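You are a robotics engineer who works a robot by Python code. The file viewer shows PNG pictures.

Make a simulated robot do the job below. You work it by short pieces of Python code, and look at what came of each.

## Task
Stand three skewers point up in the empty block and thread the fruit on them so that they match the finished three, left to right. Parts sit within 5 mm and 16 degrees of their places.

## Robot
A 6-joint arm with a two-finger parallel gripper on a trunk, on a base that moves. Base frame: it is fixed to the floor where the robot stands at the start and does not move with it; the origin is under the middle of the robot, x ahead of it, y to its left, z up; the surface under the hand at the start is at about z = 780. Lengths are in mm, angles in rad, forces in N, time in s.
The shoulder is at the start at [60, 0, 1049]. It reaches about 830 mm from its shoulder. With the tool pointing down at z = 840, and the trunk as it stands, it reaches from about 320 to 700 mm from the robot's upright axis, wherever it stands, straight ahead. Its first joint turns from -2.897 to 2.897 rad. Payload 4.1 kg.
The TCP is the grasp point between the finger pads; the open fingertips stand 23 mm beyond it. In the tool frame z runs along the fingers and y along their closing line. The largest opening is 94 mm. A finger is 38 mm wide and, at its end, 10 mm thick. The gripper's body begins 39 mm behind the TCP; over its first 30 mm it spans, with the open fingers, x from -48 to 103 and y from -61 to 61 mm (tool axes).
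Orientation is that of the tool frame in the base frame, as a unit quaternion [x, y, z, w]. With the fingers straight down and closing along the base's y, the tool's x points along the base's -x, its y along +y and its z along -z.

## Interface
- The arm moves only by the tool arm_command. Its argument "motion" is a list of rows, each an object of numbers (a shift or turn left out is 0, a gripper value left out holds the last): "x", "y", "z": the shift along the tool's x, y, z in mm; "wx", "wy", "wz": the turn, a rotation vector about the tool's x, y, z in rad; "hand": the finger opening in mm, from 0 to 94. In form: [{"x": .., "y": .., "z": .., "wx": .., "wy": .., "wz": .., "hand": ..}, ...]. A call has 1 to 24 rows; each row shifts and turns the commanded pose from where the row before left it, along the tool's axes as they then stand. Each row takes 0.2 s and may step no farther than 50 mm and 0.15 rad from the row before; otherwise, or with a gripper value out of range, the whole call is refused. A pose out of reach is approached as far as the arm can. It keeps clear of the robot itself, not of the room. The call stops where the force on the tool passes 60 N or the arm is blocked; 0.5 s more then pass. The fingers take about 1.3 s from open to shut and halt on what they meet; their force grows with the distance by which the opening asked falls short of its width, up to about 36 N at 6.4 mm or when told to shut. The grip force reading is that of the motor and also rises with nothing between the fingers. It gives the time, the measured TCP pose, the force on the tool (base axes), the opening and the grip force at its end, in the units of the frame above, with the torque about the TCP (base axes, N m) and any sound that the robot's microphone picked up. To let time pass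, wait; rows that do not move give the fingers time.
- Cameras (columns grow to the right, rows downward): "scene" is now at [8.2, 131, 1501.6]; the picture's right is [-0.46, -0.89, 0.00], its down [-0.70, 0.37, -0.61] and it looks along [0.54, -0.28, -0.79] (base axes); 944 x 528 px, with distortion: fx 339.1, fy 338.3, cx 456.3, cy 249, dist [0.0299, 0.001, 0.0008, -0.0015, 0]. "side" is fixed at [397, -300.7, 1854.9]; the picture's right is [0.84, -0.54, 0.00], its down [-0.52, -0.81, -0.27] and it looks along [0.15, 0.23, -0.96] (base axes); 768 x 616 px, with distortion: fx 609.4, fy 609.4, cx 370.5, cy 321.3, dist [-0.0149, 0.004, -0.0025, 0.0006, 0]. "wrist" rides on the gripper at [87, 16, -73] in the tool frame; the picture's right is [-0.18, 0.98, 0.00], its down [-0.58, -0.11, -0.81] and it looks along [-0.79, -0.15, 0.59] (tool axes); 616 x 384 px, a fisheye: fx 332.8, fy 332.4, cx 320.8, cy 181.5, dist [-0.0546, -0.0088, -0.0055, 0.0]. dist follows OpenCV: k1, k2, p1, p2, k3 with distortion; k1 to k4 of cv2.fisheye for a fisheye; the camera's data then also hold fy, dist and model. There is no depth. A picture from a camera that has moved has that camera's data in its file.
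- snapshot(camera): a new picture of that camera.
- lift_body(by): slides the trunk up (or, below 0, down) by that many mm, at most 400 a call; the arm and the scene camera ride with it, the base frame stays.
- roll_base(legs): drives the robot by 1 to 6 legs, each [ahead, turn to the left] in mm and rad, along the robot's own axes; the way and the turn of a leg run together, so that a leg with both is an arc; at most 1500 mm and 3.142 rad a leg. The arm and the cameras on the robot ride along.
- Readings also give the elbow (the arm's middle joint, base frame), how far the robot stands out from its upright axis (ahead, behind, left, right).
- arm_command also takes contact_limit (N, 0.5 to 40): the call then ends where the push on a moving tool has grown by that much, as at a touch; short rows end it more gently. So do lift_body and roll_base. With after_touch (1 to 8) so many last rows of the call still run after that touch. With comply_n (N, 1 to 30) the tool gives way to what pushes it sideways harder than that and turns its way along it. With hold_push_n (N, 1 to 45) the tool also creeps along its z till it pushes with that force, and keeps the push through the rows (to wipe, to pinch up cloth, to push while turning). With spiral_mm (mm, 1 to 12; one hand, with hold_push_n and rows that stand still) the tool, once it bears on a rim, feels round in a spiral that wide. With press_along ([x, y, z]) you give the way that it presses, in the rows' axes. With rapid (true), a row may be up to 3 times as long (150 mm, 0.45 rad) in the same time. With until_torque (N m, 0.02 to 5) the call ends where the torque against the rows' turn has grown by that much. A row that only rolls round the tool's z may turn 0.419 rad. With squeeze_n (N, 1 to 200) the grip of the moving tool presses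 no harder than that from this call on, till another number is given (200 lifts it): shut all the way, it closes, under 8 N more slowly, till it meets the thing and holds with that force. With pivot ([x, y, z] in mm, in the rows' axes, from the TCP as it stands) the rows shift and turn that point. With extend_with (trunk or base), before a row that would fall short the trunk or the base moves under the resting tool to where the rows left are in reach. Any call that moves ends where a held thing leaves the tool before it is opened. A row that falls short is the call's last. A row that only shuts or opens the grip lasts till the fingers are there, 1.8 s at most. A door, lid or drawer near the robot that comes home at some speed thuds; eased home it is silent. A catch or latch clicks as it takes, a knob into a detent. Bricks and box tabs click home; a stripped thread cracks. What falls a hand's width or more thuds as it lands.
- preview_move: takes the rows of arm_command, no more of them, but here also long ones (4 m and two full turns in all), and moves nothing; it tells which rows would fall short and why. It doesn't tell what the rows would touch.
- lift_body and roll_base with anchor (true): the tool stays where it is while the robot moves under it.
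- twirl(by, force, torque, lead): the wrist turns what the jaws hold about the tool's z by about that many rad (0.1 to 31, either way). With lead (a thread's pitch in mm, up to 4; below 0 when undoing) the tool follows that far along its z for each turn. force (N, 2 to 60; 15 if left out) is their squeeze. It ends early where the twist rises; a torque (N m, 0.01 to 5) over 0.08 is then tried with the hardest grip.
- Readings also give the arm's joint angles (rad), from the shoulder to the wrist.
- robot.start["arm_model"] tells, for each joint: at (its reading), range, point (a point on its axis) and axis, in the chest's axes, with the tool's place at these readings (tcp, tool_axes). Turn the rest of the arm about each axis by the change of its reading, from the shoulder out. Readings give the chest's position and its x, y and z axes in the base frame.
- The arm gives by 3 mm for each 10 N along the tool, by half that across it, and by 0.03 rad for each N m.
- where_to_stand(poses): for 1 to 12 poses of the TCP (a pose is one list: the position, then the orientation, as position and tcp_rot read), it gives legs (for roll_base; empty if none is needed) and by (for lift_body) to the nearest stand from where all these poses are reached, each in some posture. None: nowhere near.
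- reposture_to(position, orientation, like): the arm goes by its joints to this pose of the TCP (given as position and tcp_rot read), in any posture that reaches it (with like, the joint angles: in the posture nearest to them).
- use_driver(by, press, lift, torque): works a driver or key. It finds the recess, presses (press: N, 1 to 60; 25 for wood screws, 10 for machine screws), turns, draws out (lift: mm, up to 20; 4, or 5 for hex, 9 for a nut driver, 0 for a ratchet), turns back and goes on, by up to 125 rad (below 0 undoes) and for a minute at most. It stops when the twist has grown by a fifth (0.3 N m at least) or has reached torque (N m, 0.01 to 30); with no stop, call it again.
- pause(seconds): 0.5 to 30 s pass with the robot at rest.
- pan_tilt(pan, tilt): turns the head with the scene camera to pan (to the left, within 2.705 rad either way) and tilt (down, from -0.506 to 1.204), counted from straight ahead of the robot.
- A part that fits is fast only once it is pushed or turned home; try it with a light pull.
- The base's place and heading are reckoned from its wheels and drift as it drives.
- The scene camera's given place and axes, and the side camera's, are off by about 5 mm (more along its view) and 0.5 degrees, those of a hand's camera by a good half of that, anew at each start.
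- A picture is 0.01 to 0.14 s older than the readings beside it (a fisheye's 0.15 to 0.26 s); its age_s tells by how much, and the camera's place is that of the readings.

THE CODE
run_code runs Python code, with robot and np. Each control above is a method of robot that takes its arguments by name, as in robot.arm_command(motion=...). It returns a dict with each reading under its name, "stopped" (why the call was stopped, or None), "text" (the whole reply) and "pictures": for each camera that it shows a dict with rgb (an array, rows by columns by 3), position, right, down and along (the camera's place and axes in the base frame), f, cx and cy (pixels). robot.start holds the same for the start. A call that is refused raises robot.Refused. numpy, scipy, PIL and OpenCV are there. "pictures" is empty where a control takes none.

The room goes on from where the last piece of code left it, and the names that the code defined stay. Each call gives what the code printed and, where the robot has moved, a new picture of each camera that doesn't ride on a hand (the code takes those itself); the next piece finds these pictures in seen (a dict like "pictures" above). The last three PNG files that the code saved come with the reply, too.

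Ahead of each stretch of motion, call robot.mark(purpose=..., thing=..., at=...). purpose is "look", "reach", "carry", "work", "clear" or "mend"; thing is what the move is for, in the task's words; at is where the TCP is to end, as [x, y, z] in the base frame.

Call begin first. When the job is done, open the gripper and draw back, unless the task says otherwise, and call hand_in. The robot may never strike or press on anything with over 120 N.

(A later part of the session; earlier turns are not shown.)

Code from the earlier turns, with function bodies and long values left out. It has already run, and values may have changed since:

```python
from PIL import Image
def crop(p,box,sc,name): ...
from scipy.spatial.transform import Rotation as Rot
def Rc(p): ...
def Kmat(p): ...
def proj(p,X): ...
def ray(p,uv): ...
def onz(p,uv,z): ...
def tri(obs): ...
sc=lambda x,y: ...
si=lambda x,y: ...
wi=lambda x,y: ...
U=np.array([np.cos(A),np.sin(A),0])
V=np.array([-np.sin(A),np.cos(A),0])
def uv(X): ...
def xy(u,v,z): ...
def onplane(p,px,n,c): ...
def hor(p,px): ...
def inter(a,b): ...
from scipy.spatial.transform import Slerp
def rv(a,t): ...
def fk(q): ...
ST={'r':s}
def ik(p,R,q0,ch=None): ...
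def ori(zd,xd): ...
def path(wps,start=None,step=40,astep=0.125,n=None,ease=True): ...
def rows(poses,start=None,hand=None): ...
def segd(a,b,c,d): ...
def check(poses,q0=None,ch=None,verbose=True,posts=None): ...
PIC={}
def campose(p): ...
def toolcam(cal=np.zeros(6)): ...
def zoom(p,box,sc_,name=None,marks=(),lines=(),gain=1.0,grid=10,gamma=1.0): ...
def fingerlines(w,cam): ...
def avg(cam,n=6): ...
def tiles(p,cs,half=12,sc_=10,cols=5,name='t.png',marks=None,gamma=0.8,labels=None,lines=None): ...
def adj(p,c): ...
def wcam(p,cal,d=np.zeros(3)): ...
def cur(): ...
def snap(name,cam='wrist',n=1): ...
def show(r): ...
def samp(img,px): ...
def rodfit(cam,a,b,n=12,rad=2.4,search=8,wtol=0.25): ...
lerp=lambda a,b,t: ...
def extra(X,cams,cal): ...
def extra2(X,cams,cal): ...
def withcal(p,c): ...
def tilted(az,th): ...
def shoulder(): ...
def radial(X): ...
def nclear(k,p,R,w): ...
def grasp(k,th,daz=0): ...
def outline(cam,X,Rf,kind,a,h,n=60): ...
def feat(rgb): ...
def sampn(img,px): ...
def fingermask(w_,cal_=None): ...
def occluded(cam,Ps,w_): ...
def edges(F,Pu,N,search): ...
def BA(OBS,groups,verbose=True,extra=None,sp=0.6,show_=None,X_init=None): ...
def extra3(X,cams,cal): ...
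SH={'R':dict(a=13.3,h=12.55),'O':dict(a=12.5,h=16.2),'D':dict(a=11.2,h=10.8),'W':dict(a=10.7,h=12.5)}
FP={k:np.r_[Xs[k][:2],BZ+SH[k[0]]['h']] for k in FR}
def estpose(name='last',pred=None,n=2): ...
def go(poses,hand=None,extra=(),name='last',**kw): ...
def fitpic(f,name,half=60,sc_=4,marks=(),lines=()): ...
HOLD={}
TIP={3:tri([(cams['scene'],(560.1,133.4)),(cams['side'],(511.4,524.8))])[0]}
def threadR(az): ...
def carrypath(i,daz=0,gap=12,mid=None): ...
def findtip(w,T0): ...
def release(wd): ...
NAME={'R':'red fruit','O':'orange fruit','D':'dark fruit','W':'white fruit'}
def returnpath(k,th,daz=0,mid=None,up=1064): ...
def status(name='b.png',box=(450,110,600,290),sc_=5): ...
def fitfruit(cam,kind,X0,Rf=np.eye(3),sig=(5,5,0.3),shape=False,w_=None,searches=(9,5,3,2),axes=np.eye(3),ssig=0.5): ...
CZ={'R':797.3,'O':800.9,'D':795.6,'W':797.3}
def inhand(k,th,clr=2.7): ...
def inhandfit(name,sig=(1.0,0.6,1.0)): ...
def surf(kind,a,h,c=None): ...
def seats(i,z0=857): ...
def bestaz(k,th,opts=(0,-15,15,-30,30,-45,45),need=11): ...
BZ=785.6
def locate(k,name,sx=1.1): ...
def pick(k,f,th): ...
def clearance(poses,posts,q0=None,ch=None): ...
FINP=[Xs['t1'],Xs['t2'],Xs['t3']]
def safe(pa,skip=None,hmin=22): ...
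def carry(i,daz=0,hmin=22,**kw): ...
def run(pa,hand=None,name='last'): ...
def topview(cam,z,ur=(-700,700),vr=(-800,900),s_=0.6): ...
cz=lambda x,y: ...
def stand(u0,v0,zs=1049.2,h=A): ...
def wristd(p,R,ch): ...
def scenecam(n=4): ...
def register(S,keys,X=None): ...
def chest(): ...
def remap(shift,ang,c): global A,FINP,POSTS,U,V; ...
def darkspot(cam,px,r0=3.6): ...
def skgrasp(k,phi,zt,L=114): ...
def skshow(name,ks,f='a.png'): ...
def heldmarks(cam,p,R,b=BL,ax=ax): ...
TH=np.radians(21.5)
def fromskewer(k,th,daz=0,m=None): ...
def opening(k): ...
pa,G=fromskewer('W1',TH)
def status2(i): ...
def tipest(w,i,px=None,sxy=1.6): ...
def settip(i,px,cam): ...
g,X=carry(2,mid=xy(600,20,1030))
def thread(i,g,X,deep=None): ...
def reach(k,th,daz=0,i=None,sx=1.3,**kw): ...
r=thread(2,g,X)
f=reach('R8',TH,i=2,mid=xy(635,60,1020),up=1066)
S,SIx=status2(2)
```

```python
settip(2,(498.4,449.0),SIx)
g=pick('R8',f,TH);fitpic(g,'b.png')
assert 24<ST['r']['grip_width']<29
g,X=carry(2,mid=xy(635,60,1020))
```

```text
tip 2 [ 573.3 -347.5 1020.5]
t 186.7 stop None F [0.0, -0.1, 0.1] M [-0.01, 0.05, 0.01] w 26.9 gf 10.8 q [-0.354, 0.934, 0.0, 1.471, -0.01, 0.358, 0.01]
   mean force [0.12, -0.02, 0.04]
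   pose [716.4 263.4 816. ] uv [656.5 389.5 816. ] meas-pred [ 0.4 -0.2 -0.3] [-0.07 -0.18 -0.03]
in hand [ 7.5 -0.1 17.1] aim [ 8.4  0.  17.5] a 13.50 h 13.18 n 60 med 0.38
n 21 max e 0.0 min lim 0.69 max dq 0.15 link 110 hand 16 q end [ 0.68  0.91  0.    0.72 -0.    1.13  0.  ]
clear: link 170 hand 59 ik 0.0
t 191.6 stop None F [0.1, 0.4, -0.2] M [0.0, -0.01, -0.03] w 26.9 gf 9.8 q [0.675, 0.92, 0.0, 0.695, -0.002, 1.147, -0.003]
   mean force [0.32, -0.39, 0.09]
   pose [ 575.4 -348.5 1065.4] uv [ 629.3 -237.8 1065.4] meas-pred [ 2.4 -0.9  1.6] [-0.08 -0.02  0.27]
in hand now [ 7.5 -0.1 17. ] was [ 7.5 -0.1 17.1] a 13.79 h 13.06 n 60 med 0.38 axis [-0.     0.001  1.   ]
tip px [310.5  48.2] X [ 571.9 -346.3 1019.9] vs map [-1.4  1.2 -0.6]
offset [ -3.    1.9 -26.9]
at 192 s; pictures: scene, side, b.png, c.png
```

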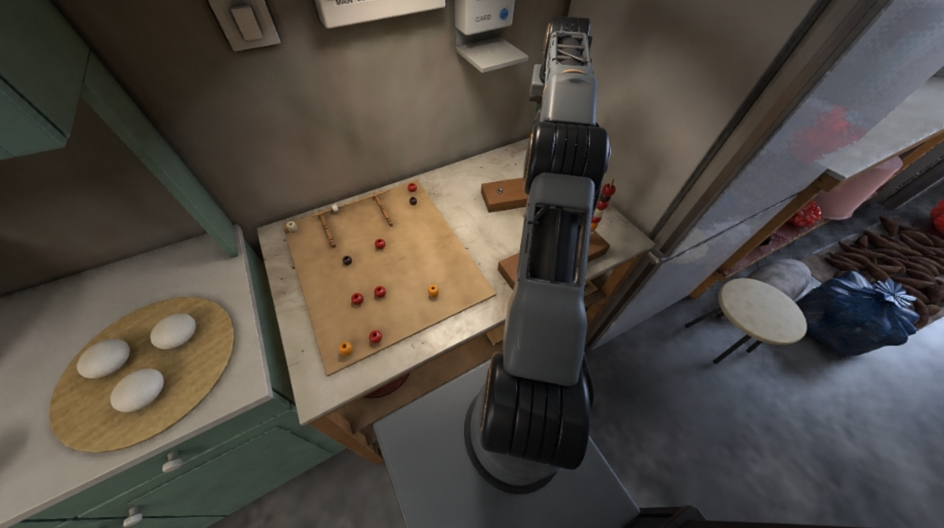

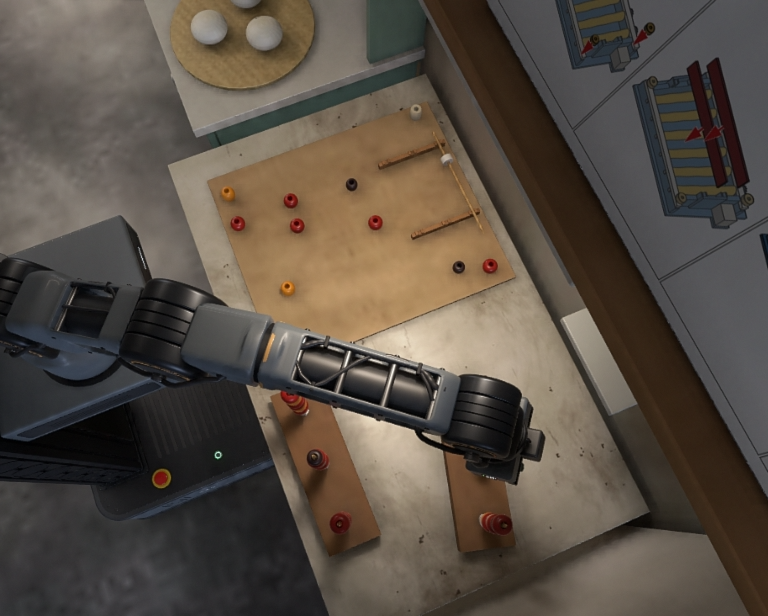

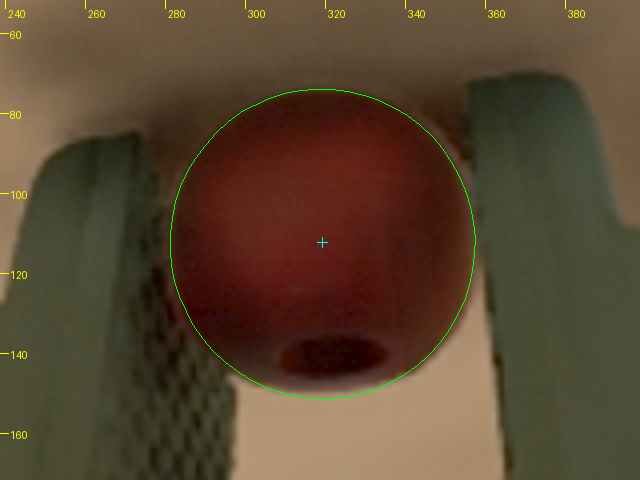

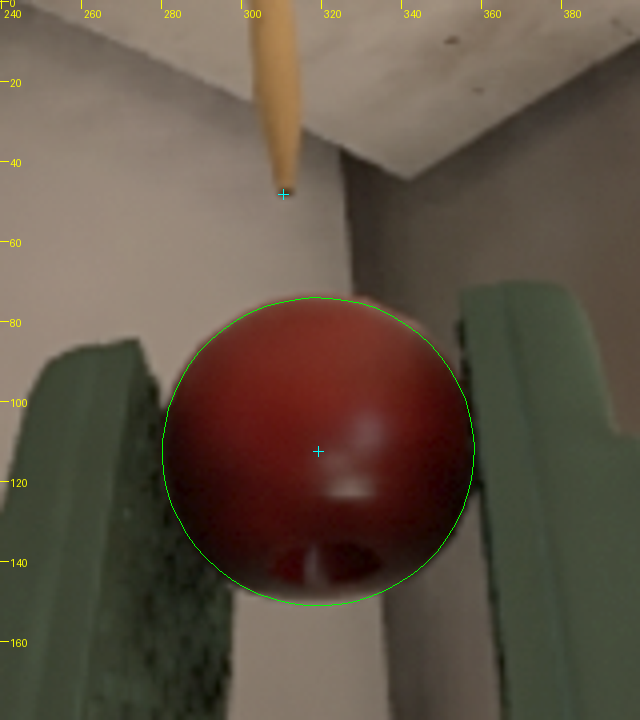

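```python
r=thread(2,g,X)
assert r['stopped'] is None
release(opening('D2'))
f=reach('D2',TH,i=2,mid=xy(620,40,1020),up=1066);fitpic(f,'a.png');S,SIx=status2(2)
im=Image.new('RGB',(660+600,750));im.paste(Image.open('d.png'),(0,0));im.paste(Image.open('c.png'),(660,0));im.save('c.png')
```

```text
shift [-3.   1.9  0. ] drop 80.5 fruit ends at 966
clear: link 124 hand 36 ik 0.0
t 195.4 stop None F [-0.2, 0.4, 0.4] M [0.0, -0.03, 0.02] w 26.9 gf 9.6 q [0.679, 0.925, 0.0, 0.929, -0.002, 0.906, -0.005]
   pose [ 572.2 -346.8  984.7] uv [ 625.9 -236.7  984.7] meas-pred [-0.2 -0.3 -0.3] [-0.1  -0.07  0.23]
t 196.1 stop None F [0.5, 0.2, 0.4] M [0.0, -0.01, -0.03] w 34.7 gf 0.0 q [0.679, 0.925, 0.0, 0.929, -0.002, 0.906, -0.005]
   mean force [-0.07, -0.05, -0.18]
   pose [ 572.2 -346.9  984.6] uv [ 625.8 -236.8  984.6] meas-pred [-0.  -0.1 -0.2] [-0.08 -0.05  0.17]
n 22 max e 0.0 min lim 0.75 max dq 0.18 link 193 hand 105 q end [-0.25  0.83  0.    1.68  0.    0.25  0.  ]
clear: link 129 hand 43 ik 0.0
neighbours 24
t 200.8 stop None F [0.0, -0.7, -1.0] M [-0.02, -0.01, 0.01] w 34.7 gf 0.0 q [-0.255, 0.773, 0.0, 1.689, 0.0, 0.304, 0.005]
   mean force [-0.09, 0.1, -0.32]
   pose [681.1 201.4 842.7] uv [633.  322.2 842.7] meas-pred [ 0.8  1.8 -0.6] [ 0.09  0.07 -0.13]
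D2 raw vs map [-0.2 -1.4  0. ] fused [-0.2 -1.3 -0. ] a 11.69 h 12.13 n 60 med 0.35
at 201 s; pictures: scene, side, a.png, b.png, c.png
```

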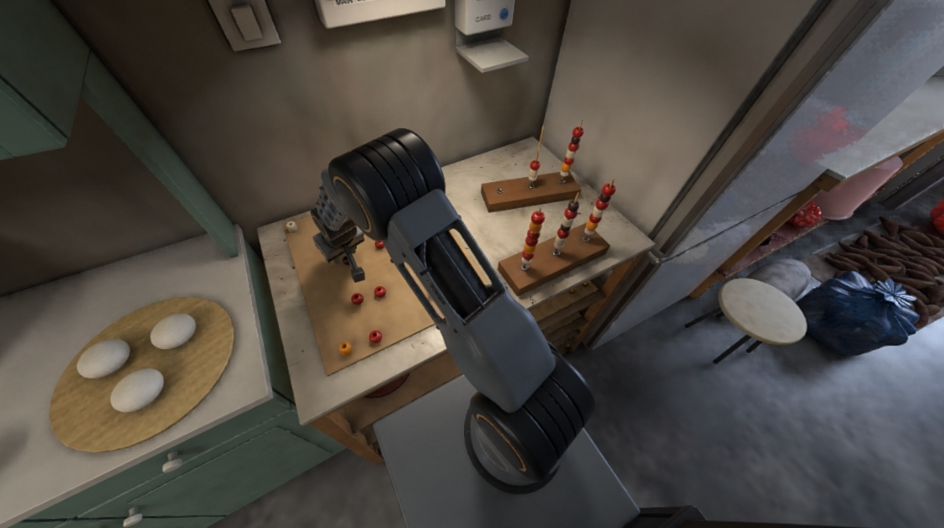

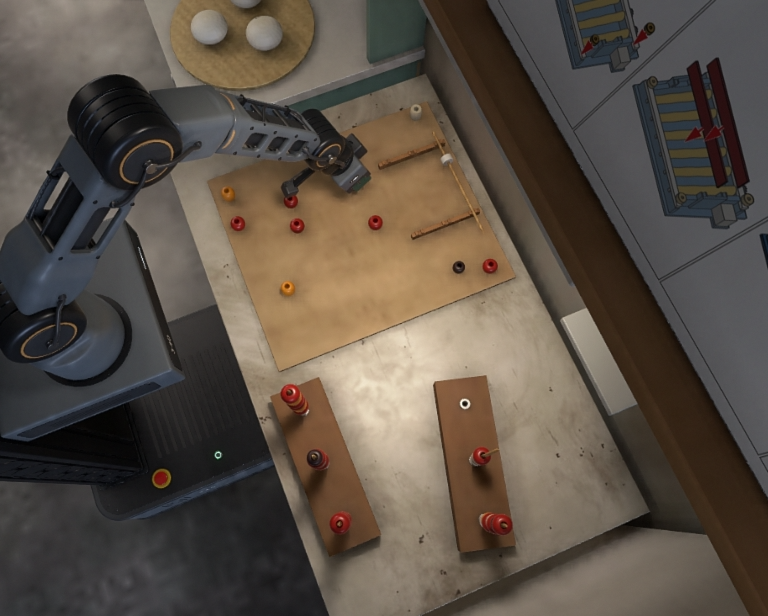

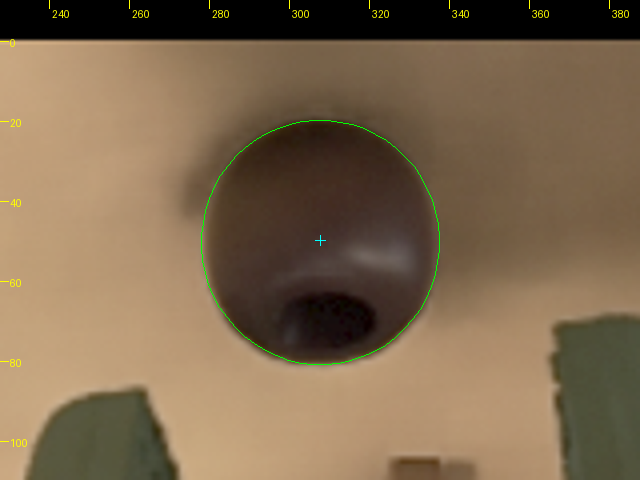

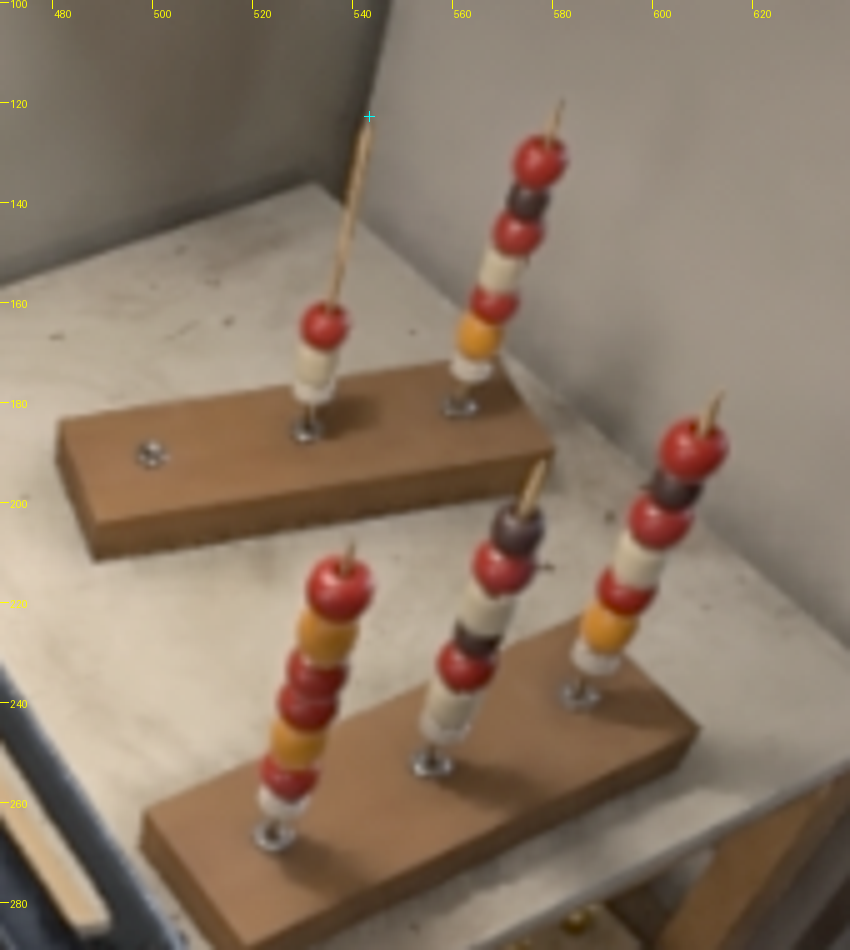

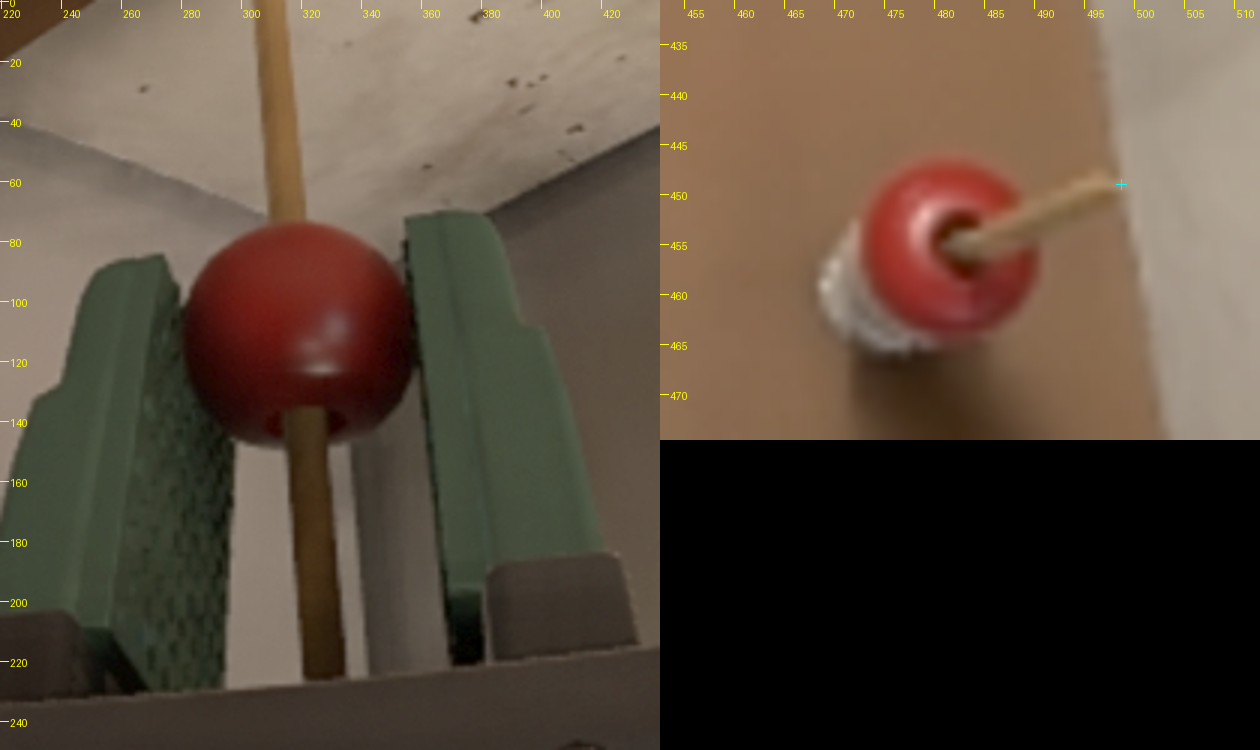

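```python
def inhand(k,th,clr=2.6):
    xt=min(11.5,2+np.degrees(th)*0.42)
    return np.array([xt,0,23-(CZ[k[0]]-BZ-clr-(19-xt)*np.sin(th))/np.cos(th)])
settip(2,(498.0,449.0),SIx)
g=pick('D2',f,TH);fitpic(g,'b.png')
assert 19<ST['r']['grip_width']<25
g,X=carry(2,mid=xy(620,40,1020))
```

```text
tip 2 [ 572.9 -347.2 1020.5]
t 203.3 stop None F [-0.4, 0.1, 0.5] M [-0.01, 0.02, 0.01] w 22.1 gf 9.4 q [-0.246, 0.838, 0.0, 1.667, 0.012, 0.264, -0.014]
   mean force [-0.06, -0.09, -0.09]
   pose [683.6 197.8 817.1] uv [636.1 319.1 817.1] meas-pred [ 0.7 -1.6  0.7] [ 0.06  0.08 -0.2 ]
in hand [11.6  0.1 18.5] aim [11.   0.  18.2] a 11.89 h 11.17 n 56 med 0.64
n 19 max e 0.0 min lim 0.64 max dq 0.17 link 111 hand 16 q end [ 0.68  0.93  0.    0.67  0.    1.16 -0.  ]
clear: link 169 hand 58 ik 0.0
t 207.6 stop None F [0.0, 0.0, 0.1] M [0.01, 0.01, 0.02] w 21.8 gf 9.7 q [0.677, 0.932, 0.0, 0.677, 0.002, 1.154, -0.002]
   mean force [-0.39, -0.39, -0.07]
   pose [ 575.6 -349.9 1064.8] uv [ 629.8 -239.2 1064.8] meas-pred [ 0.4  0.5 -1.2] [-0.11 -0.2   0.18]
in hand now [11.3  0.2 18.3] was [11.6  0.1 18.5] a 11.90 h 11.72 n 54 med 0.60 axis [-0.004  0.002  1.   ]
tip px [309.2  52. ] X [ 572.  -348.3 1020.7] vs map [-0.8 -1.1  0.2]
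offset [ -1.3  -1.3 -23. ]
at 208 s; pictures: scene, side, b.png, c.png
```

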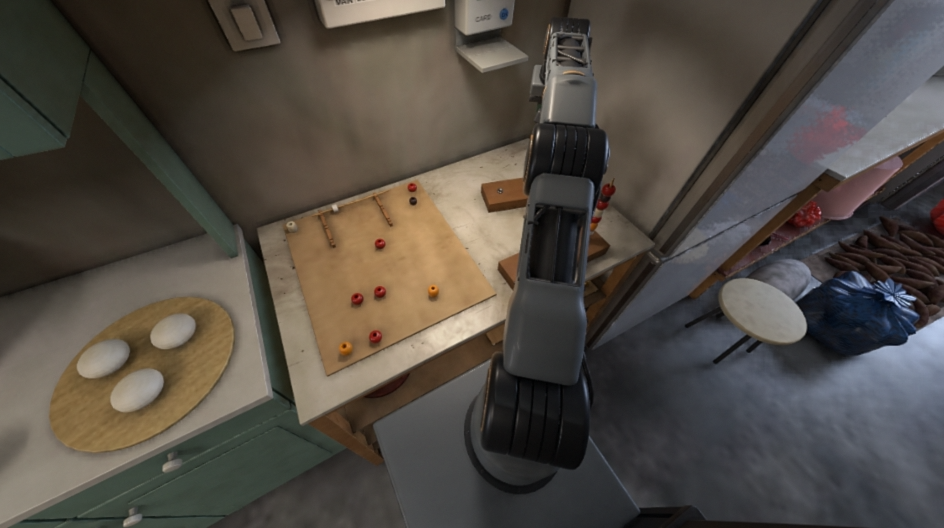

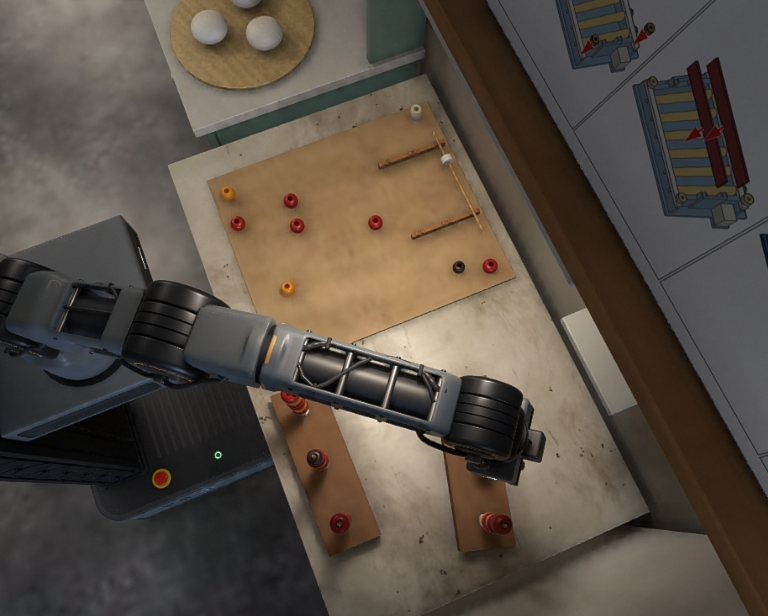

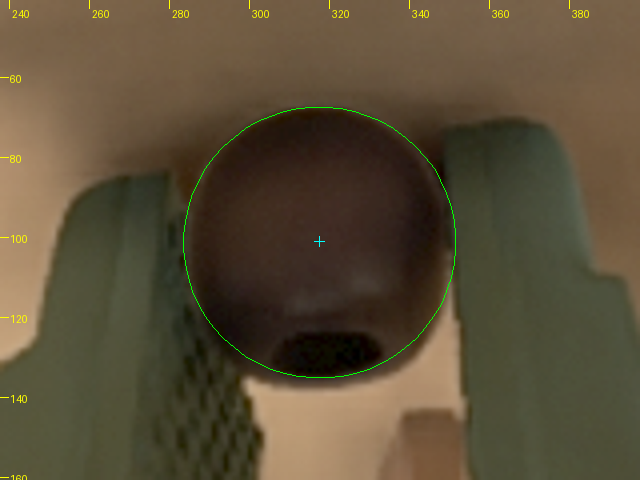

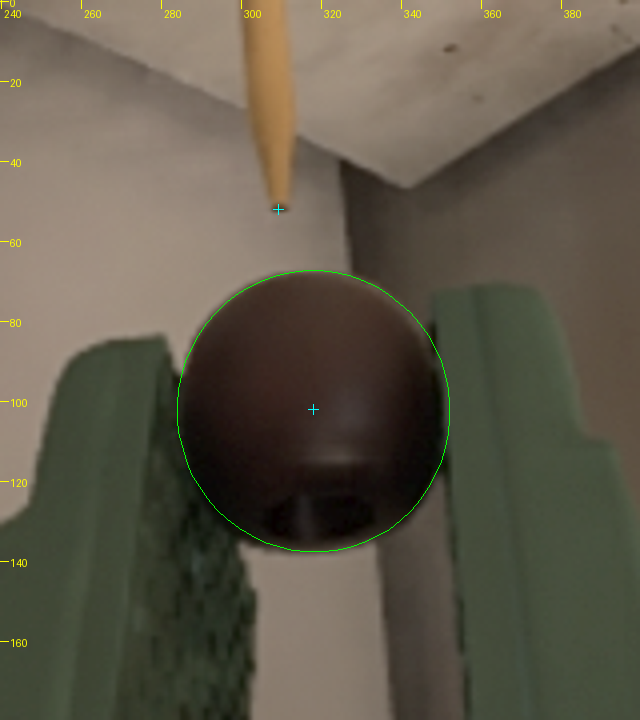

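```python
r=thread(2,g,X)
assert r['stopped'] is None
release(opening('W2'))
def farpath(k,th,mid,up=1066,back=12,lift=14):
    p,R=cur();G,Rg=grasp(k,th);sl=Slerp([0,1],Rot.from_matrix([R,Rg]))
    fr=np.linalg.norm((mid-p)[:2])/np.linalg.norm((G-p)[:2])
    p1=p.copy();p1[2]=up-10;m2=lerp(p,mid,0.4);m2[2]=up+8;Hv=G+[0,0,lift]-back*Rg[:,2]
    return path([(p1,R),(m2,sl(0.35*fr).as_matrix()),(mid,sl(min(fr,0.8)).as_matrix()),(Hv+[0,0,35]-25*Rg[:,2],Rg),(Hv,Rg)],step=44),G,Rg
TW=np.radians(37.5)
pa,G,Rg=farpath('W2',TW,xy(670,80,1000))
q=check(pa+[(G,Rg)],posts=FINP);safe(pa,2,12)
print(robot.preview_move(motion=rows(pa+[(G,Rg)]))['text'],inhand('W2',TW))
cube=np.array([[86,15,-71.5]])+np.array([[-a*0.792-b*0.582-c_*0.183,-a*0.148-b*0.108+c_*0.983,a*0.592-b*0.806] for a in (0,-28) for b in (-14,14) for c_ in (-14,14)])
print('camera corners',np.array([uv(G+Rg@c_) for c_ in cube]).round())
print('body corners',np.array([uv(G+Rg@np.array(c_)) for c_ in [(32,61,-39),(32,-61,-39),(-48,30,-39),(-48,-30,-39),(19,-28,23),(19,28,23)]]).round())
```

```text
shift [-1.3 -1.3  0. ] drop 79.3 fruit ends at 964
clear: link 120 hand 34 ik 0.0
t 211.4 stop None F [-0.4, -0.4, -0.1] M [0.03, 0.05, -0.02] w 21.8 gf 9.9 q [0.682, 0.953, 0.0, 0.871, 0.003, 0.939, -0.007]
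   pose [ 574.4 -352.1  986.3] uv [ 628.9 -241.6  986.3] meas-pred [ 0.1 -1.2  1.2] [-0.15 -0.18  0.11]
t 212.2 stop None F [-0.1, 1.0, -0.6] M [-0.02, -0.03, 0.0] w 36.2 gf 0.2 q [0.682, 0.953, 0.0, 0.871, 0.003, 0.939, -0.007]
   mean force [0.11, 0.22, -0.05]
   pose [ 574.3 -352.3  986.5] uv [ 628.9 -241.8  986.5] meas-pred [-0.1 -0.3  0.3] [-0.12 -0.14  0.08]
[ 629. -242. 1001.] [ 0.68  0.94  0.    0.84  0.01  0.98 -0.01] e0.0 lim0.81 dq0.04 link191 hand106
[ 629. -242. 1033.] [ 0.68  0.93  0.    0.77  0.    1.06 -0.01] e0.0 lim0.74 dq0.08 link201 hand113
[ 631. -228. 1064.] [ 0.67  0.88  0.    0.78  0.02  1.09 -0.04] e0.0 lim0.75 dq0.06 link220 hand124
[ 636. -187. 1070.] [ 0.61  0.76  0.    0.97  0.03  1.01 -0.03] e0.0 lim0.94 dq0.19 link243 hand128
[ 641. -145. 1073.] [ 0.56  0.67  0.    1.11  0.02  0.95 -0.01] e0.0 lim1.06 dq0.14 link252 hand131
[ 647. -103. 1074.] [ 0.49  0.6   0.    1.23  0.02  0.89 -0.  ] e0.0 lim1.12 dq0.12 link258 hand142
[ 651.  -63. 1065.] [ 0.43  0.55  0.    1.34  0.03  0.81 -0.01] e0.0 lim1.20 dq0.11 link254 hand136
[ 655.  -24. 1049.] [ 0.37  0.52  0.    1.45  0.04  0.72 -0.01] e0.0 lim1.12 dq0.10 link252 hand132
[ 659.   13. 1031.] [ 0.31  0.5   0.    1.53  0.05  0.63 -0.02] e0.0 lim1.04 dq0.09 link255 hand136
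[ 665.   50. 1012.] [ 0.24  0.51  0.    1.59  0.05  0.55 -0.02] e0.0 lim0.98 dq0.08 link260 hand146
[672.  89. 997.] [ 0.17  0.52  0.    1.62  0.05  0.49 -0.01] e0.0 lim0.94 dq0.07 link270 hand167
[681. 128. 986.] [0.1  0.54 0.   1.63 0.03 0.44 0.02] e0.0 lim0.94 dq0.07 link286 hand195
[691. 168. 978.] [0.03 0.57 0.   1.61 0.   0.42 0.06] e0.0 lim0.95 dq0.07 link306 hand227
[701. 208. 970.] [-0.04  0.61  0.    1.58 -0.03  0.4   0.11] e0.0 lim0.99 dq0.07 link327 hand260
[713. 248. 963.] [-0.11  0.66  0.    1.52 -0.07  0.39  0.16] e0.0 lim1.05 dq0.07 link338 hand295
[725. 287. 956.] [-0.17  0.72  0.    1.44 -0.1   0.4   0.2 ] e0.0 lim1.12 dq0.08 link339 hand330
[738. 326. 947.] [-0.23  0.79  0.    1.35 -0.11  0.41  0.21] e0.0 lim1.22 dq0.10 link339 hand365
[754. 363. 936.] [-0.28  0.88  0.    1.22 -0.11  0.42  0.19] e0.0 lim1.18 dq0.12 link338 hand401
[772. 397. 918.] [-0.31  1.    0.    1.06 -0.07  0.44  0.12] e0.0 lim1.03 dq0.16 link335 hand434
[791. 413. 886.] [-0.32  1.15  0.    0.88 -0.    0.46  0.  ] e0.0 lim0.84 dq0.18 link328 hand456
[799. 416. 856.] [-0.32  1.25  0.    0.78 -0.    0.46  0.  ] e0.0 lim0.75 dq0.10 link324 hand462
[802. 416. 842.] [-0.32  1.3   0.    0.73  0.    0.46  0.  ] e0.0 lim0.69 dq0.05 link322 hand465
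[809. 419. 818.] [-0.32  1.41  0.    0.58  0.    0.49  0.  ] e0.0 lim0.55 dq0.15 link319 hand471
n 23 max e 0.0 min lim 0.55 max dq 0.19 link 191 hand 106 q end [-0.32  1.41  0.    0.58  0.    0.49  0.  ]
clear: link 126 hand 42 ik 0.0
every row is in reach [11.5    0.    17.285]
camera corners [[700. 385. 807.]
 [695. 413. 810.]
 [700. 382. 835.]
 [696. 410. 838.]
 [673. 381. 807.]
 [668. 408. 810.]
 [673. 378. 834.]
 [668. 405. 838.]]
body corners [[743. 461. 829.]
 [781. 345. 829.]
 [813. 452. 878.]
 [832. 395. 878.]
 [817. 392. 788.]
 [799. 445. 788.]]
at 212 s; pictures: scene, side, d.png
```

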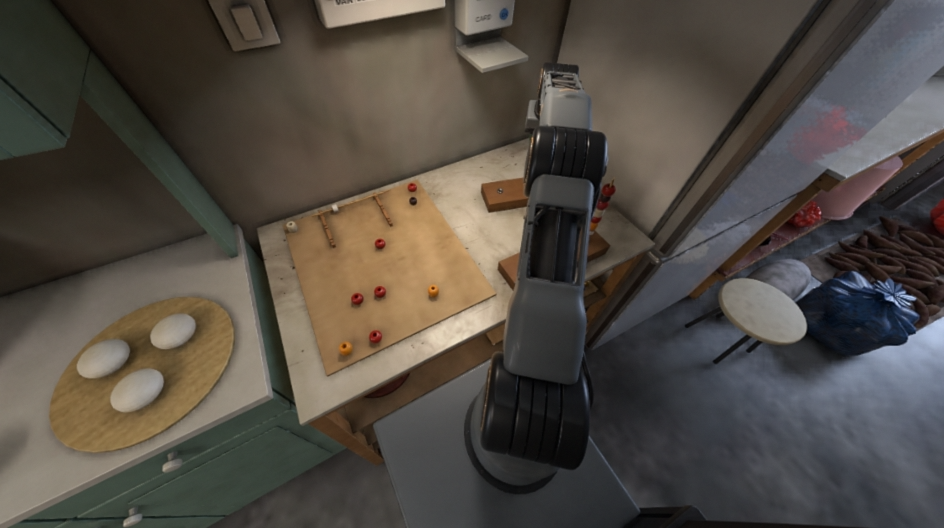

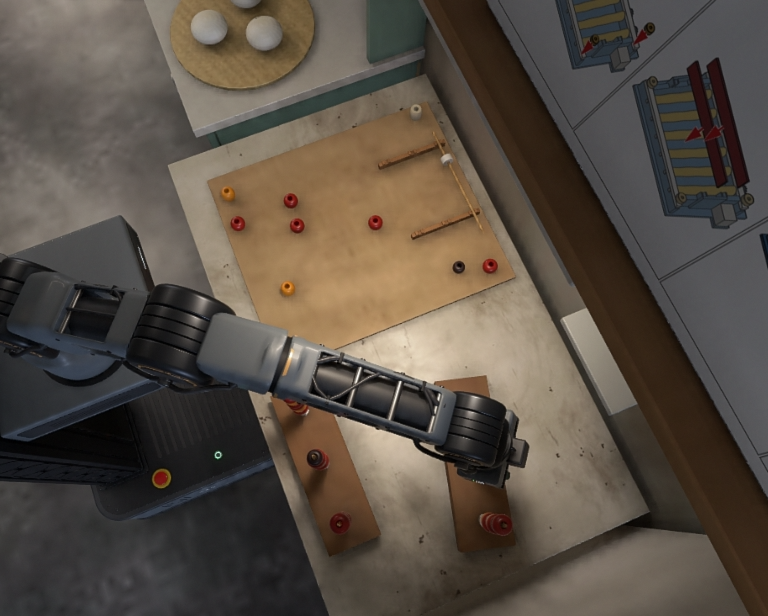

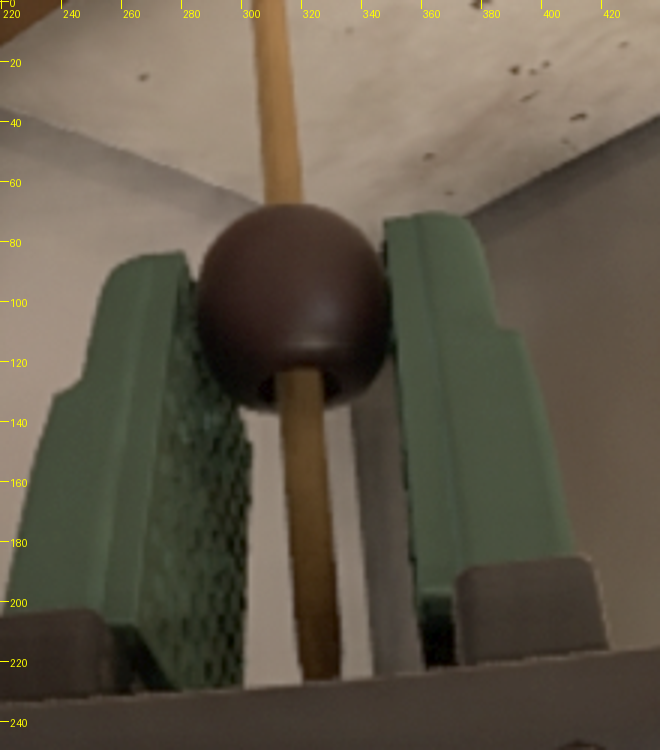

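```python
FP['W2']=FP['W2']+[0.8,-0.2,0]
pa,G,Rg=farpath('W2',TW,xy(670,80,1000))
robot.mark(purpose='reach',thing='white fruit',at=[float(a) for a in G])
r=run(pa,name='W2a');assert r['stopped'] is None
f=locate('W2','W2a',sx=1.3);fitpic(f,'a.png',half=70,marks=[proj(f['cam'],f['X']+[0,0,12.2])]);S,SIx=status2(2)
print('tool frame',f['cam']['R'].T@(f['X']-f['cam']['tcp']))
```

```text
t 217.3 stop None F [-0.3, -0.3, -0.7] M [-0.02, 0.0, -0.01] w 36.2 gf 0.1 q [-0.319, 1.304, 0.0, 0.716, 0.005, 0.466, -0.007]
   mean force [0.43, -0.01, -0.28]
   pose [865.4 263.2 841.9] uv [803.  416.5 841.9] meas-pred [ 0.6 -0.   0.6] [ 0.08 -0.11  0.1 ]
W2 raw vs map [-1.2  0.2 -0. ] fused [-0.4  0.2 -0.3] a 12.09 h 11.74 n 60 med 0.28
tool frame [21.168  0.291 40.398]
at 217 s; pictures: scene, side, a.png, b.png, c.png
```

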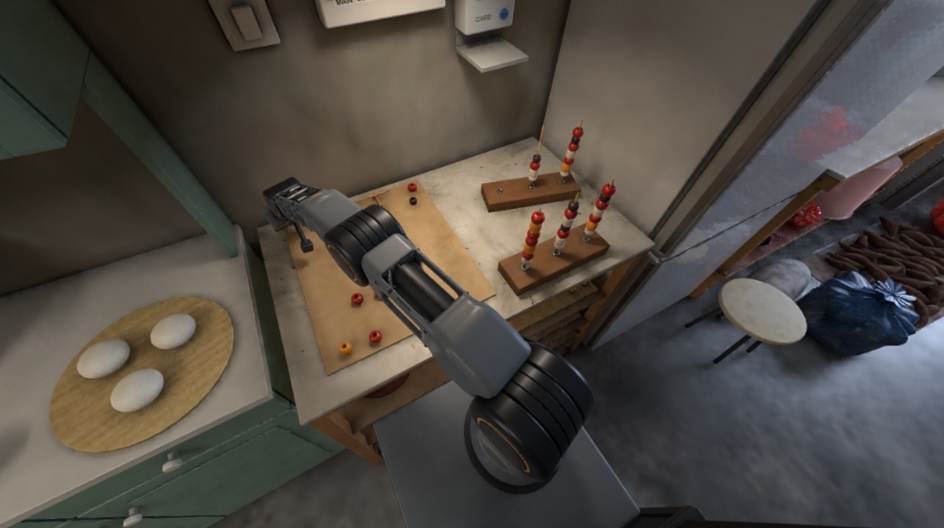

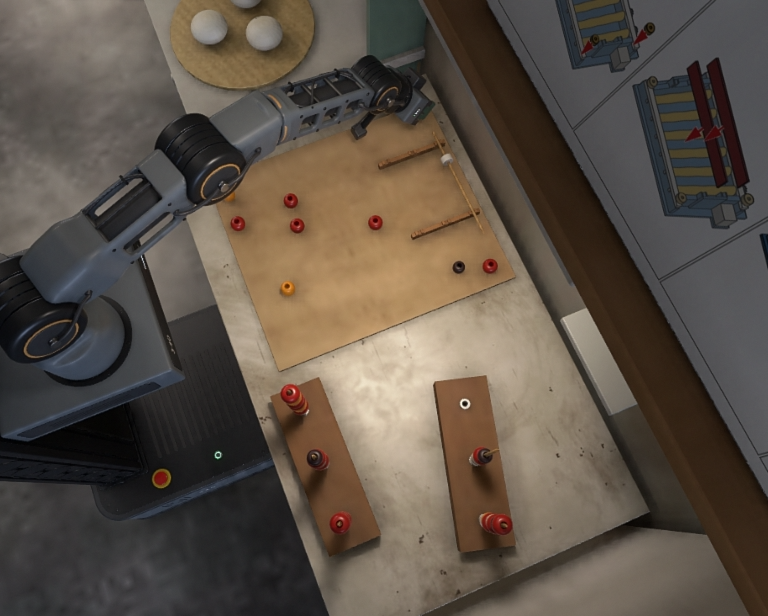

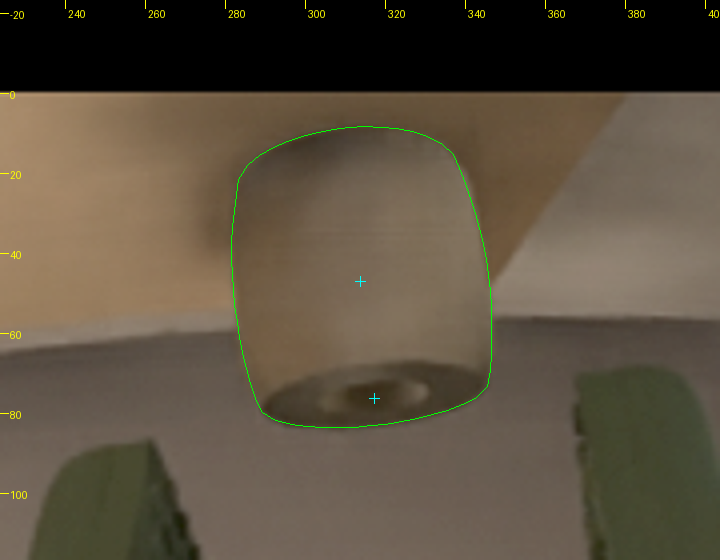

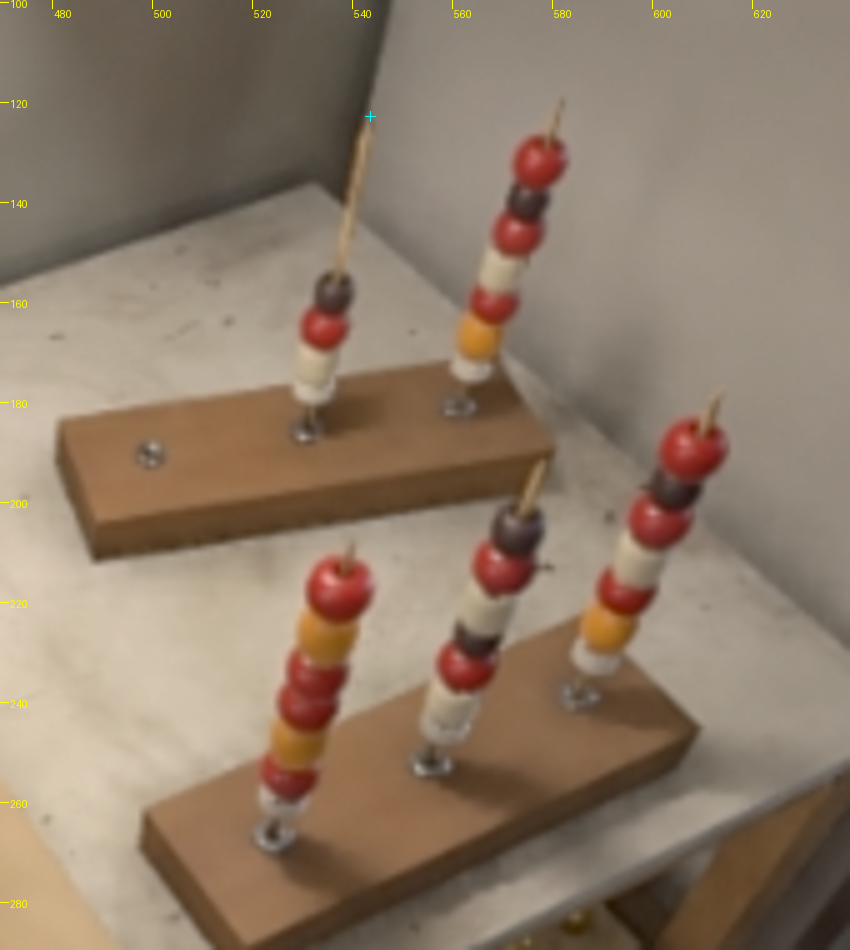

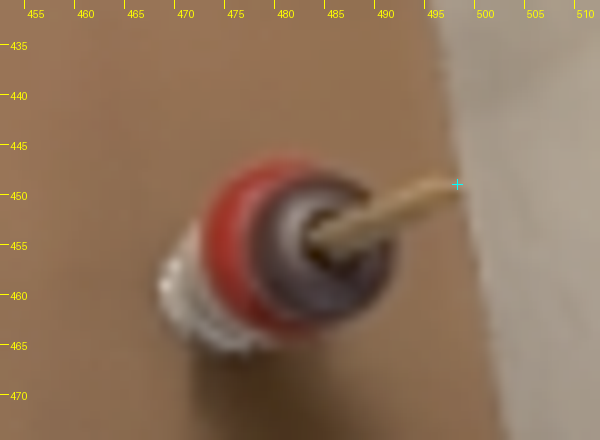

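```python
def clearance(poses,posts,q0=None,ch=None):
    q=np.array(q0 if q0 is not None else ST['r']['joint angles']);dl=dh=999;me=0
    p0,R0=poses[0];dense=[]
    for p,R in poses:
        dense+=[((p+p0)/2,R),(p,R)];p0=p
    for p,R in dense:
        q,e,pts_=ik(p,R,q,ch);me=max(me,e)
        for f_ in posts:
            a,b=np.r_[f_[:2],800],np.r_[f_[:2],1022]
            dl=min(dl,segd(pts_[1],pts_[3],a,b),segd(pts_[4],pts_[5],a,b),segd(pts_[3],pts_[4],a,b),segd(pts_[5],p-90*R[:,2],a,b))
            X=(a+np.linspace(0,1,60)[:,None]*(b-a)-p)@R
            for lo,hi in (((-48,-61,-110),(32,61,-39)),((20,-5,-125),(119,38,-58)),((-19,-38,-39),(19,38,30))):
                dh=min(dh,np.linalg.norm(np.maximum(0,np.maximum(np.array(lo)-X,X-np.array(hi))),axis=1).min())
    return dl,dh,me
def carrypath(i,daz=0,gap=12,mid=None,step=40,lift=None):
    p,R=cur();Rt=threadR(radial(TIP[i])+daz);H=TIP[i]+[0,0,SH[HOLD['k'][0]]['h']+gap]-Rt@HOLD['t']
    sl=Slerp([0,1],Rot.from_matrix([R,Rt]))
    fr=np.linalg.norm((mid-p)[:2])/np.linalg.norm((H-p)[:2])
    m2=lerp(mid,H,0.6);m2[2]=H[2]+14
    m3=H+(m2-H)*18/np.linalg.norm(m2-H);m3[2]=H[2]+8
    return path([(p+([0,0,50] if lift is None else lift)+0.02*(mid-p),sl(0.02).as_matrix()),(mid,sl(min(fr,0.8)).as_matrix()),(m2,sl(min(0.6+0.4*fr,.95)).as_matrix()),(m3,Rt),(H,Rt)],step=step),H
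settip(2,(498.3,449.0),SIx)
g=pick('W2',f,TW);fitpic(g,'b.png')
assert 20<ST['r']['grip_width']<26 and abs(ST['r']['mean force'][2])<6
g,X=carry(2,mid=xy(675,70,1010),step=44,lift=np.array([0,0,45])-12*U)
```

```text
tip 2 [ 573.2 -347.4 1020.5]
t 219.9 stop None F [0.0, 0.2, -0.2] M [0.02, 0.01, -0.01] w 21.6 gf 11.0 q [-0.321, 1.412, 0.0, 0.579, 0.0, 0.496, 0.0]
   mean force [0.02, -0.06, 0.33]
   pose [871.8 264.9 817.7] uv [808.9 419.4 817.7] meas-pred [-0.   0.8 -0. ] [-0.04  0.    0.08]
in hand [10.1 -0.6 16.2] aim [11.5  0.  17.3] a 12.49 h 11.98 n 41 med 0.38
n 20 max e 0.0 min lim 0.63 max dq 0.22 link 107 hand 12 q end [ 0.68  0.7   0.    1.16 -0.    0.63  0.  ]
clear: link 172 hand 60 ik 0.0
t 224.4 stop None F [-0.6, 0.7, -0.2] M [0.02, 0.04, -0.05] w 21.6 gf 10.3 q [0.677, 0.696, 0.0, 1.164, -0.005, 0.632, 0.009]
   mean force [0.02, -0.05, -0.31]
   pose [ 571.4 -345.  1062.9] uv [ 624.7 -235.  1062.9] meas-pred [-1.5  1.  -0.7] [ 0.26  0.25 -0.25]
in hand now [10.2 -0.4 16.3] was [10.1 -0.6 16.2] a 12.07 h 11.96 n 48 med 0.29 axis [ 0.004 -0.005  1.   ]
tip px [308.2  50.4] X [ 572.4 -348.3 1020.7] vs map [-0.8 -0.9  0.2]
offset [  0.2  -1.8 -23. ]
at 224 s; pictures: scene, side, b.png, c.png
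```

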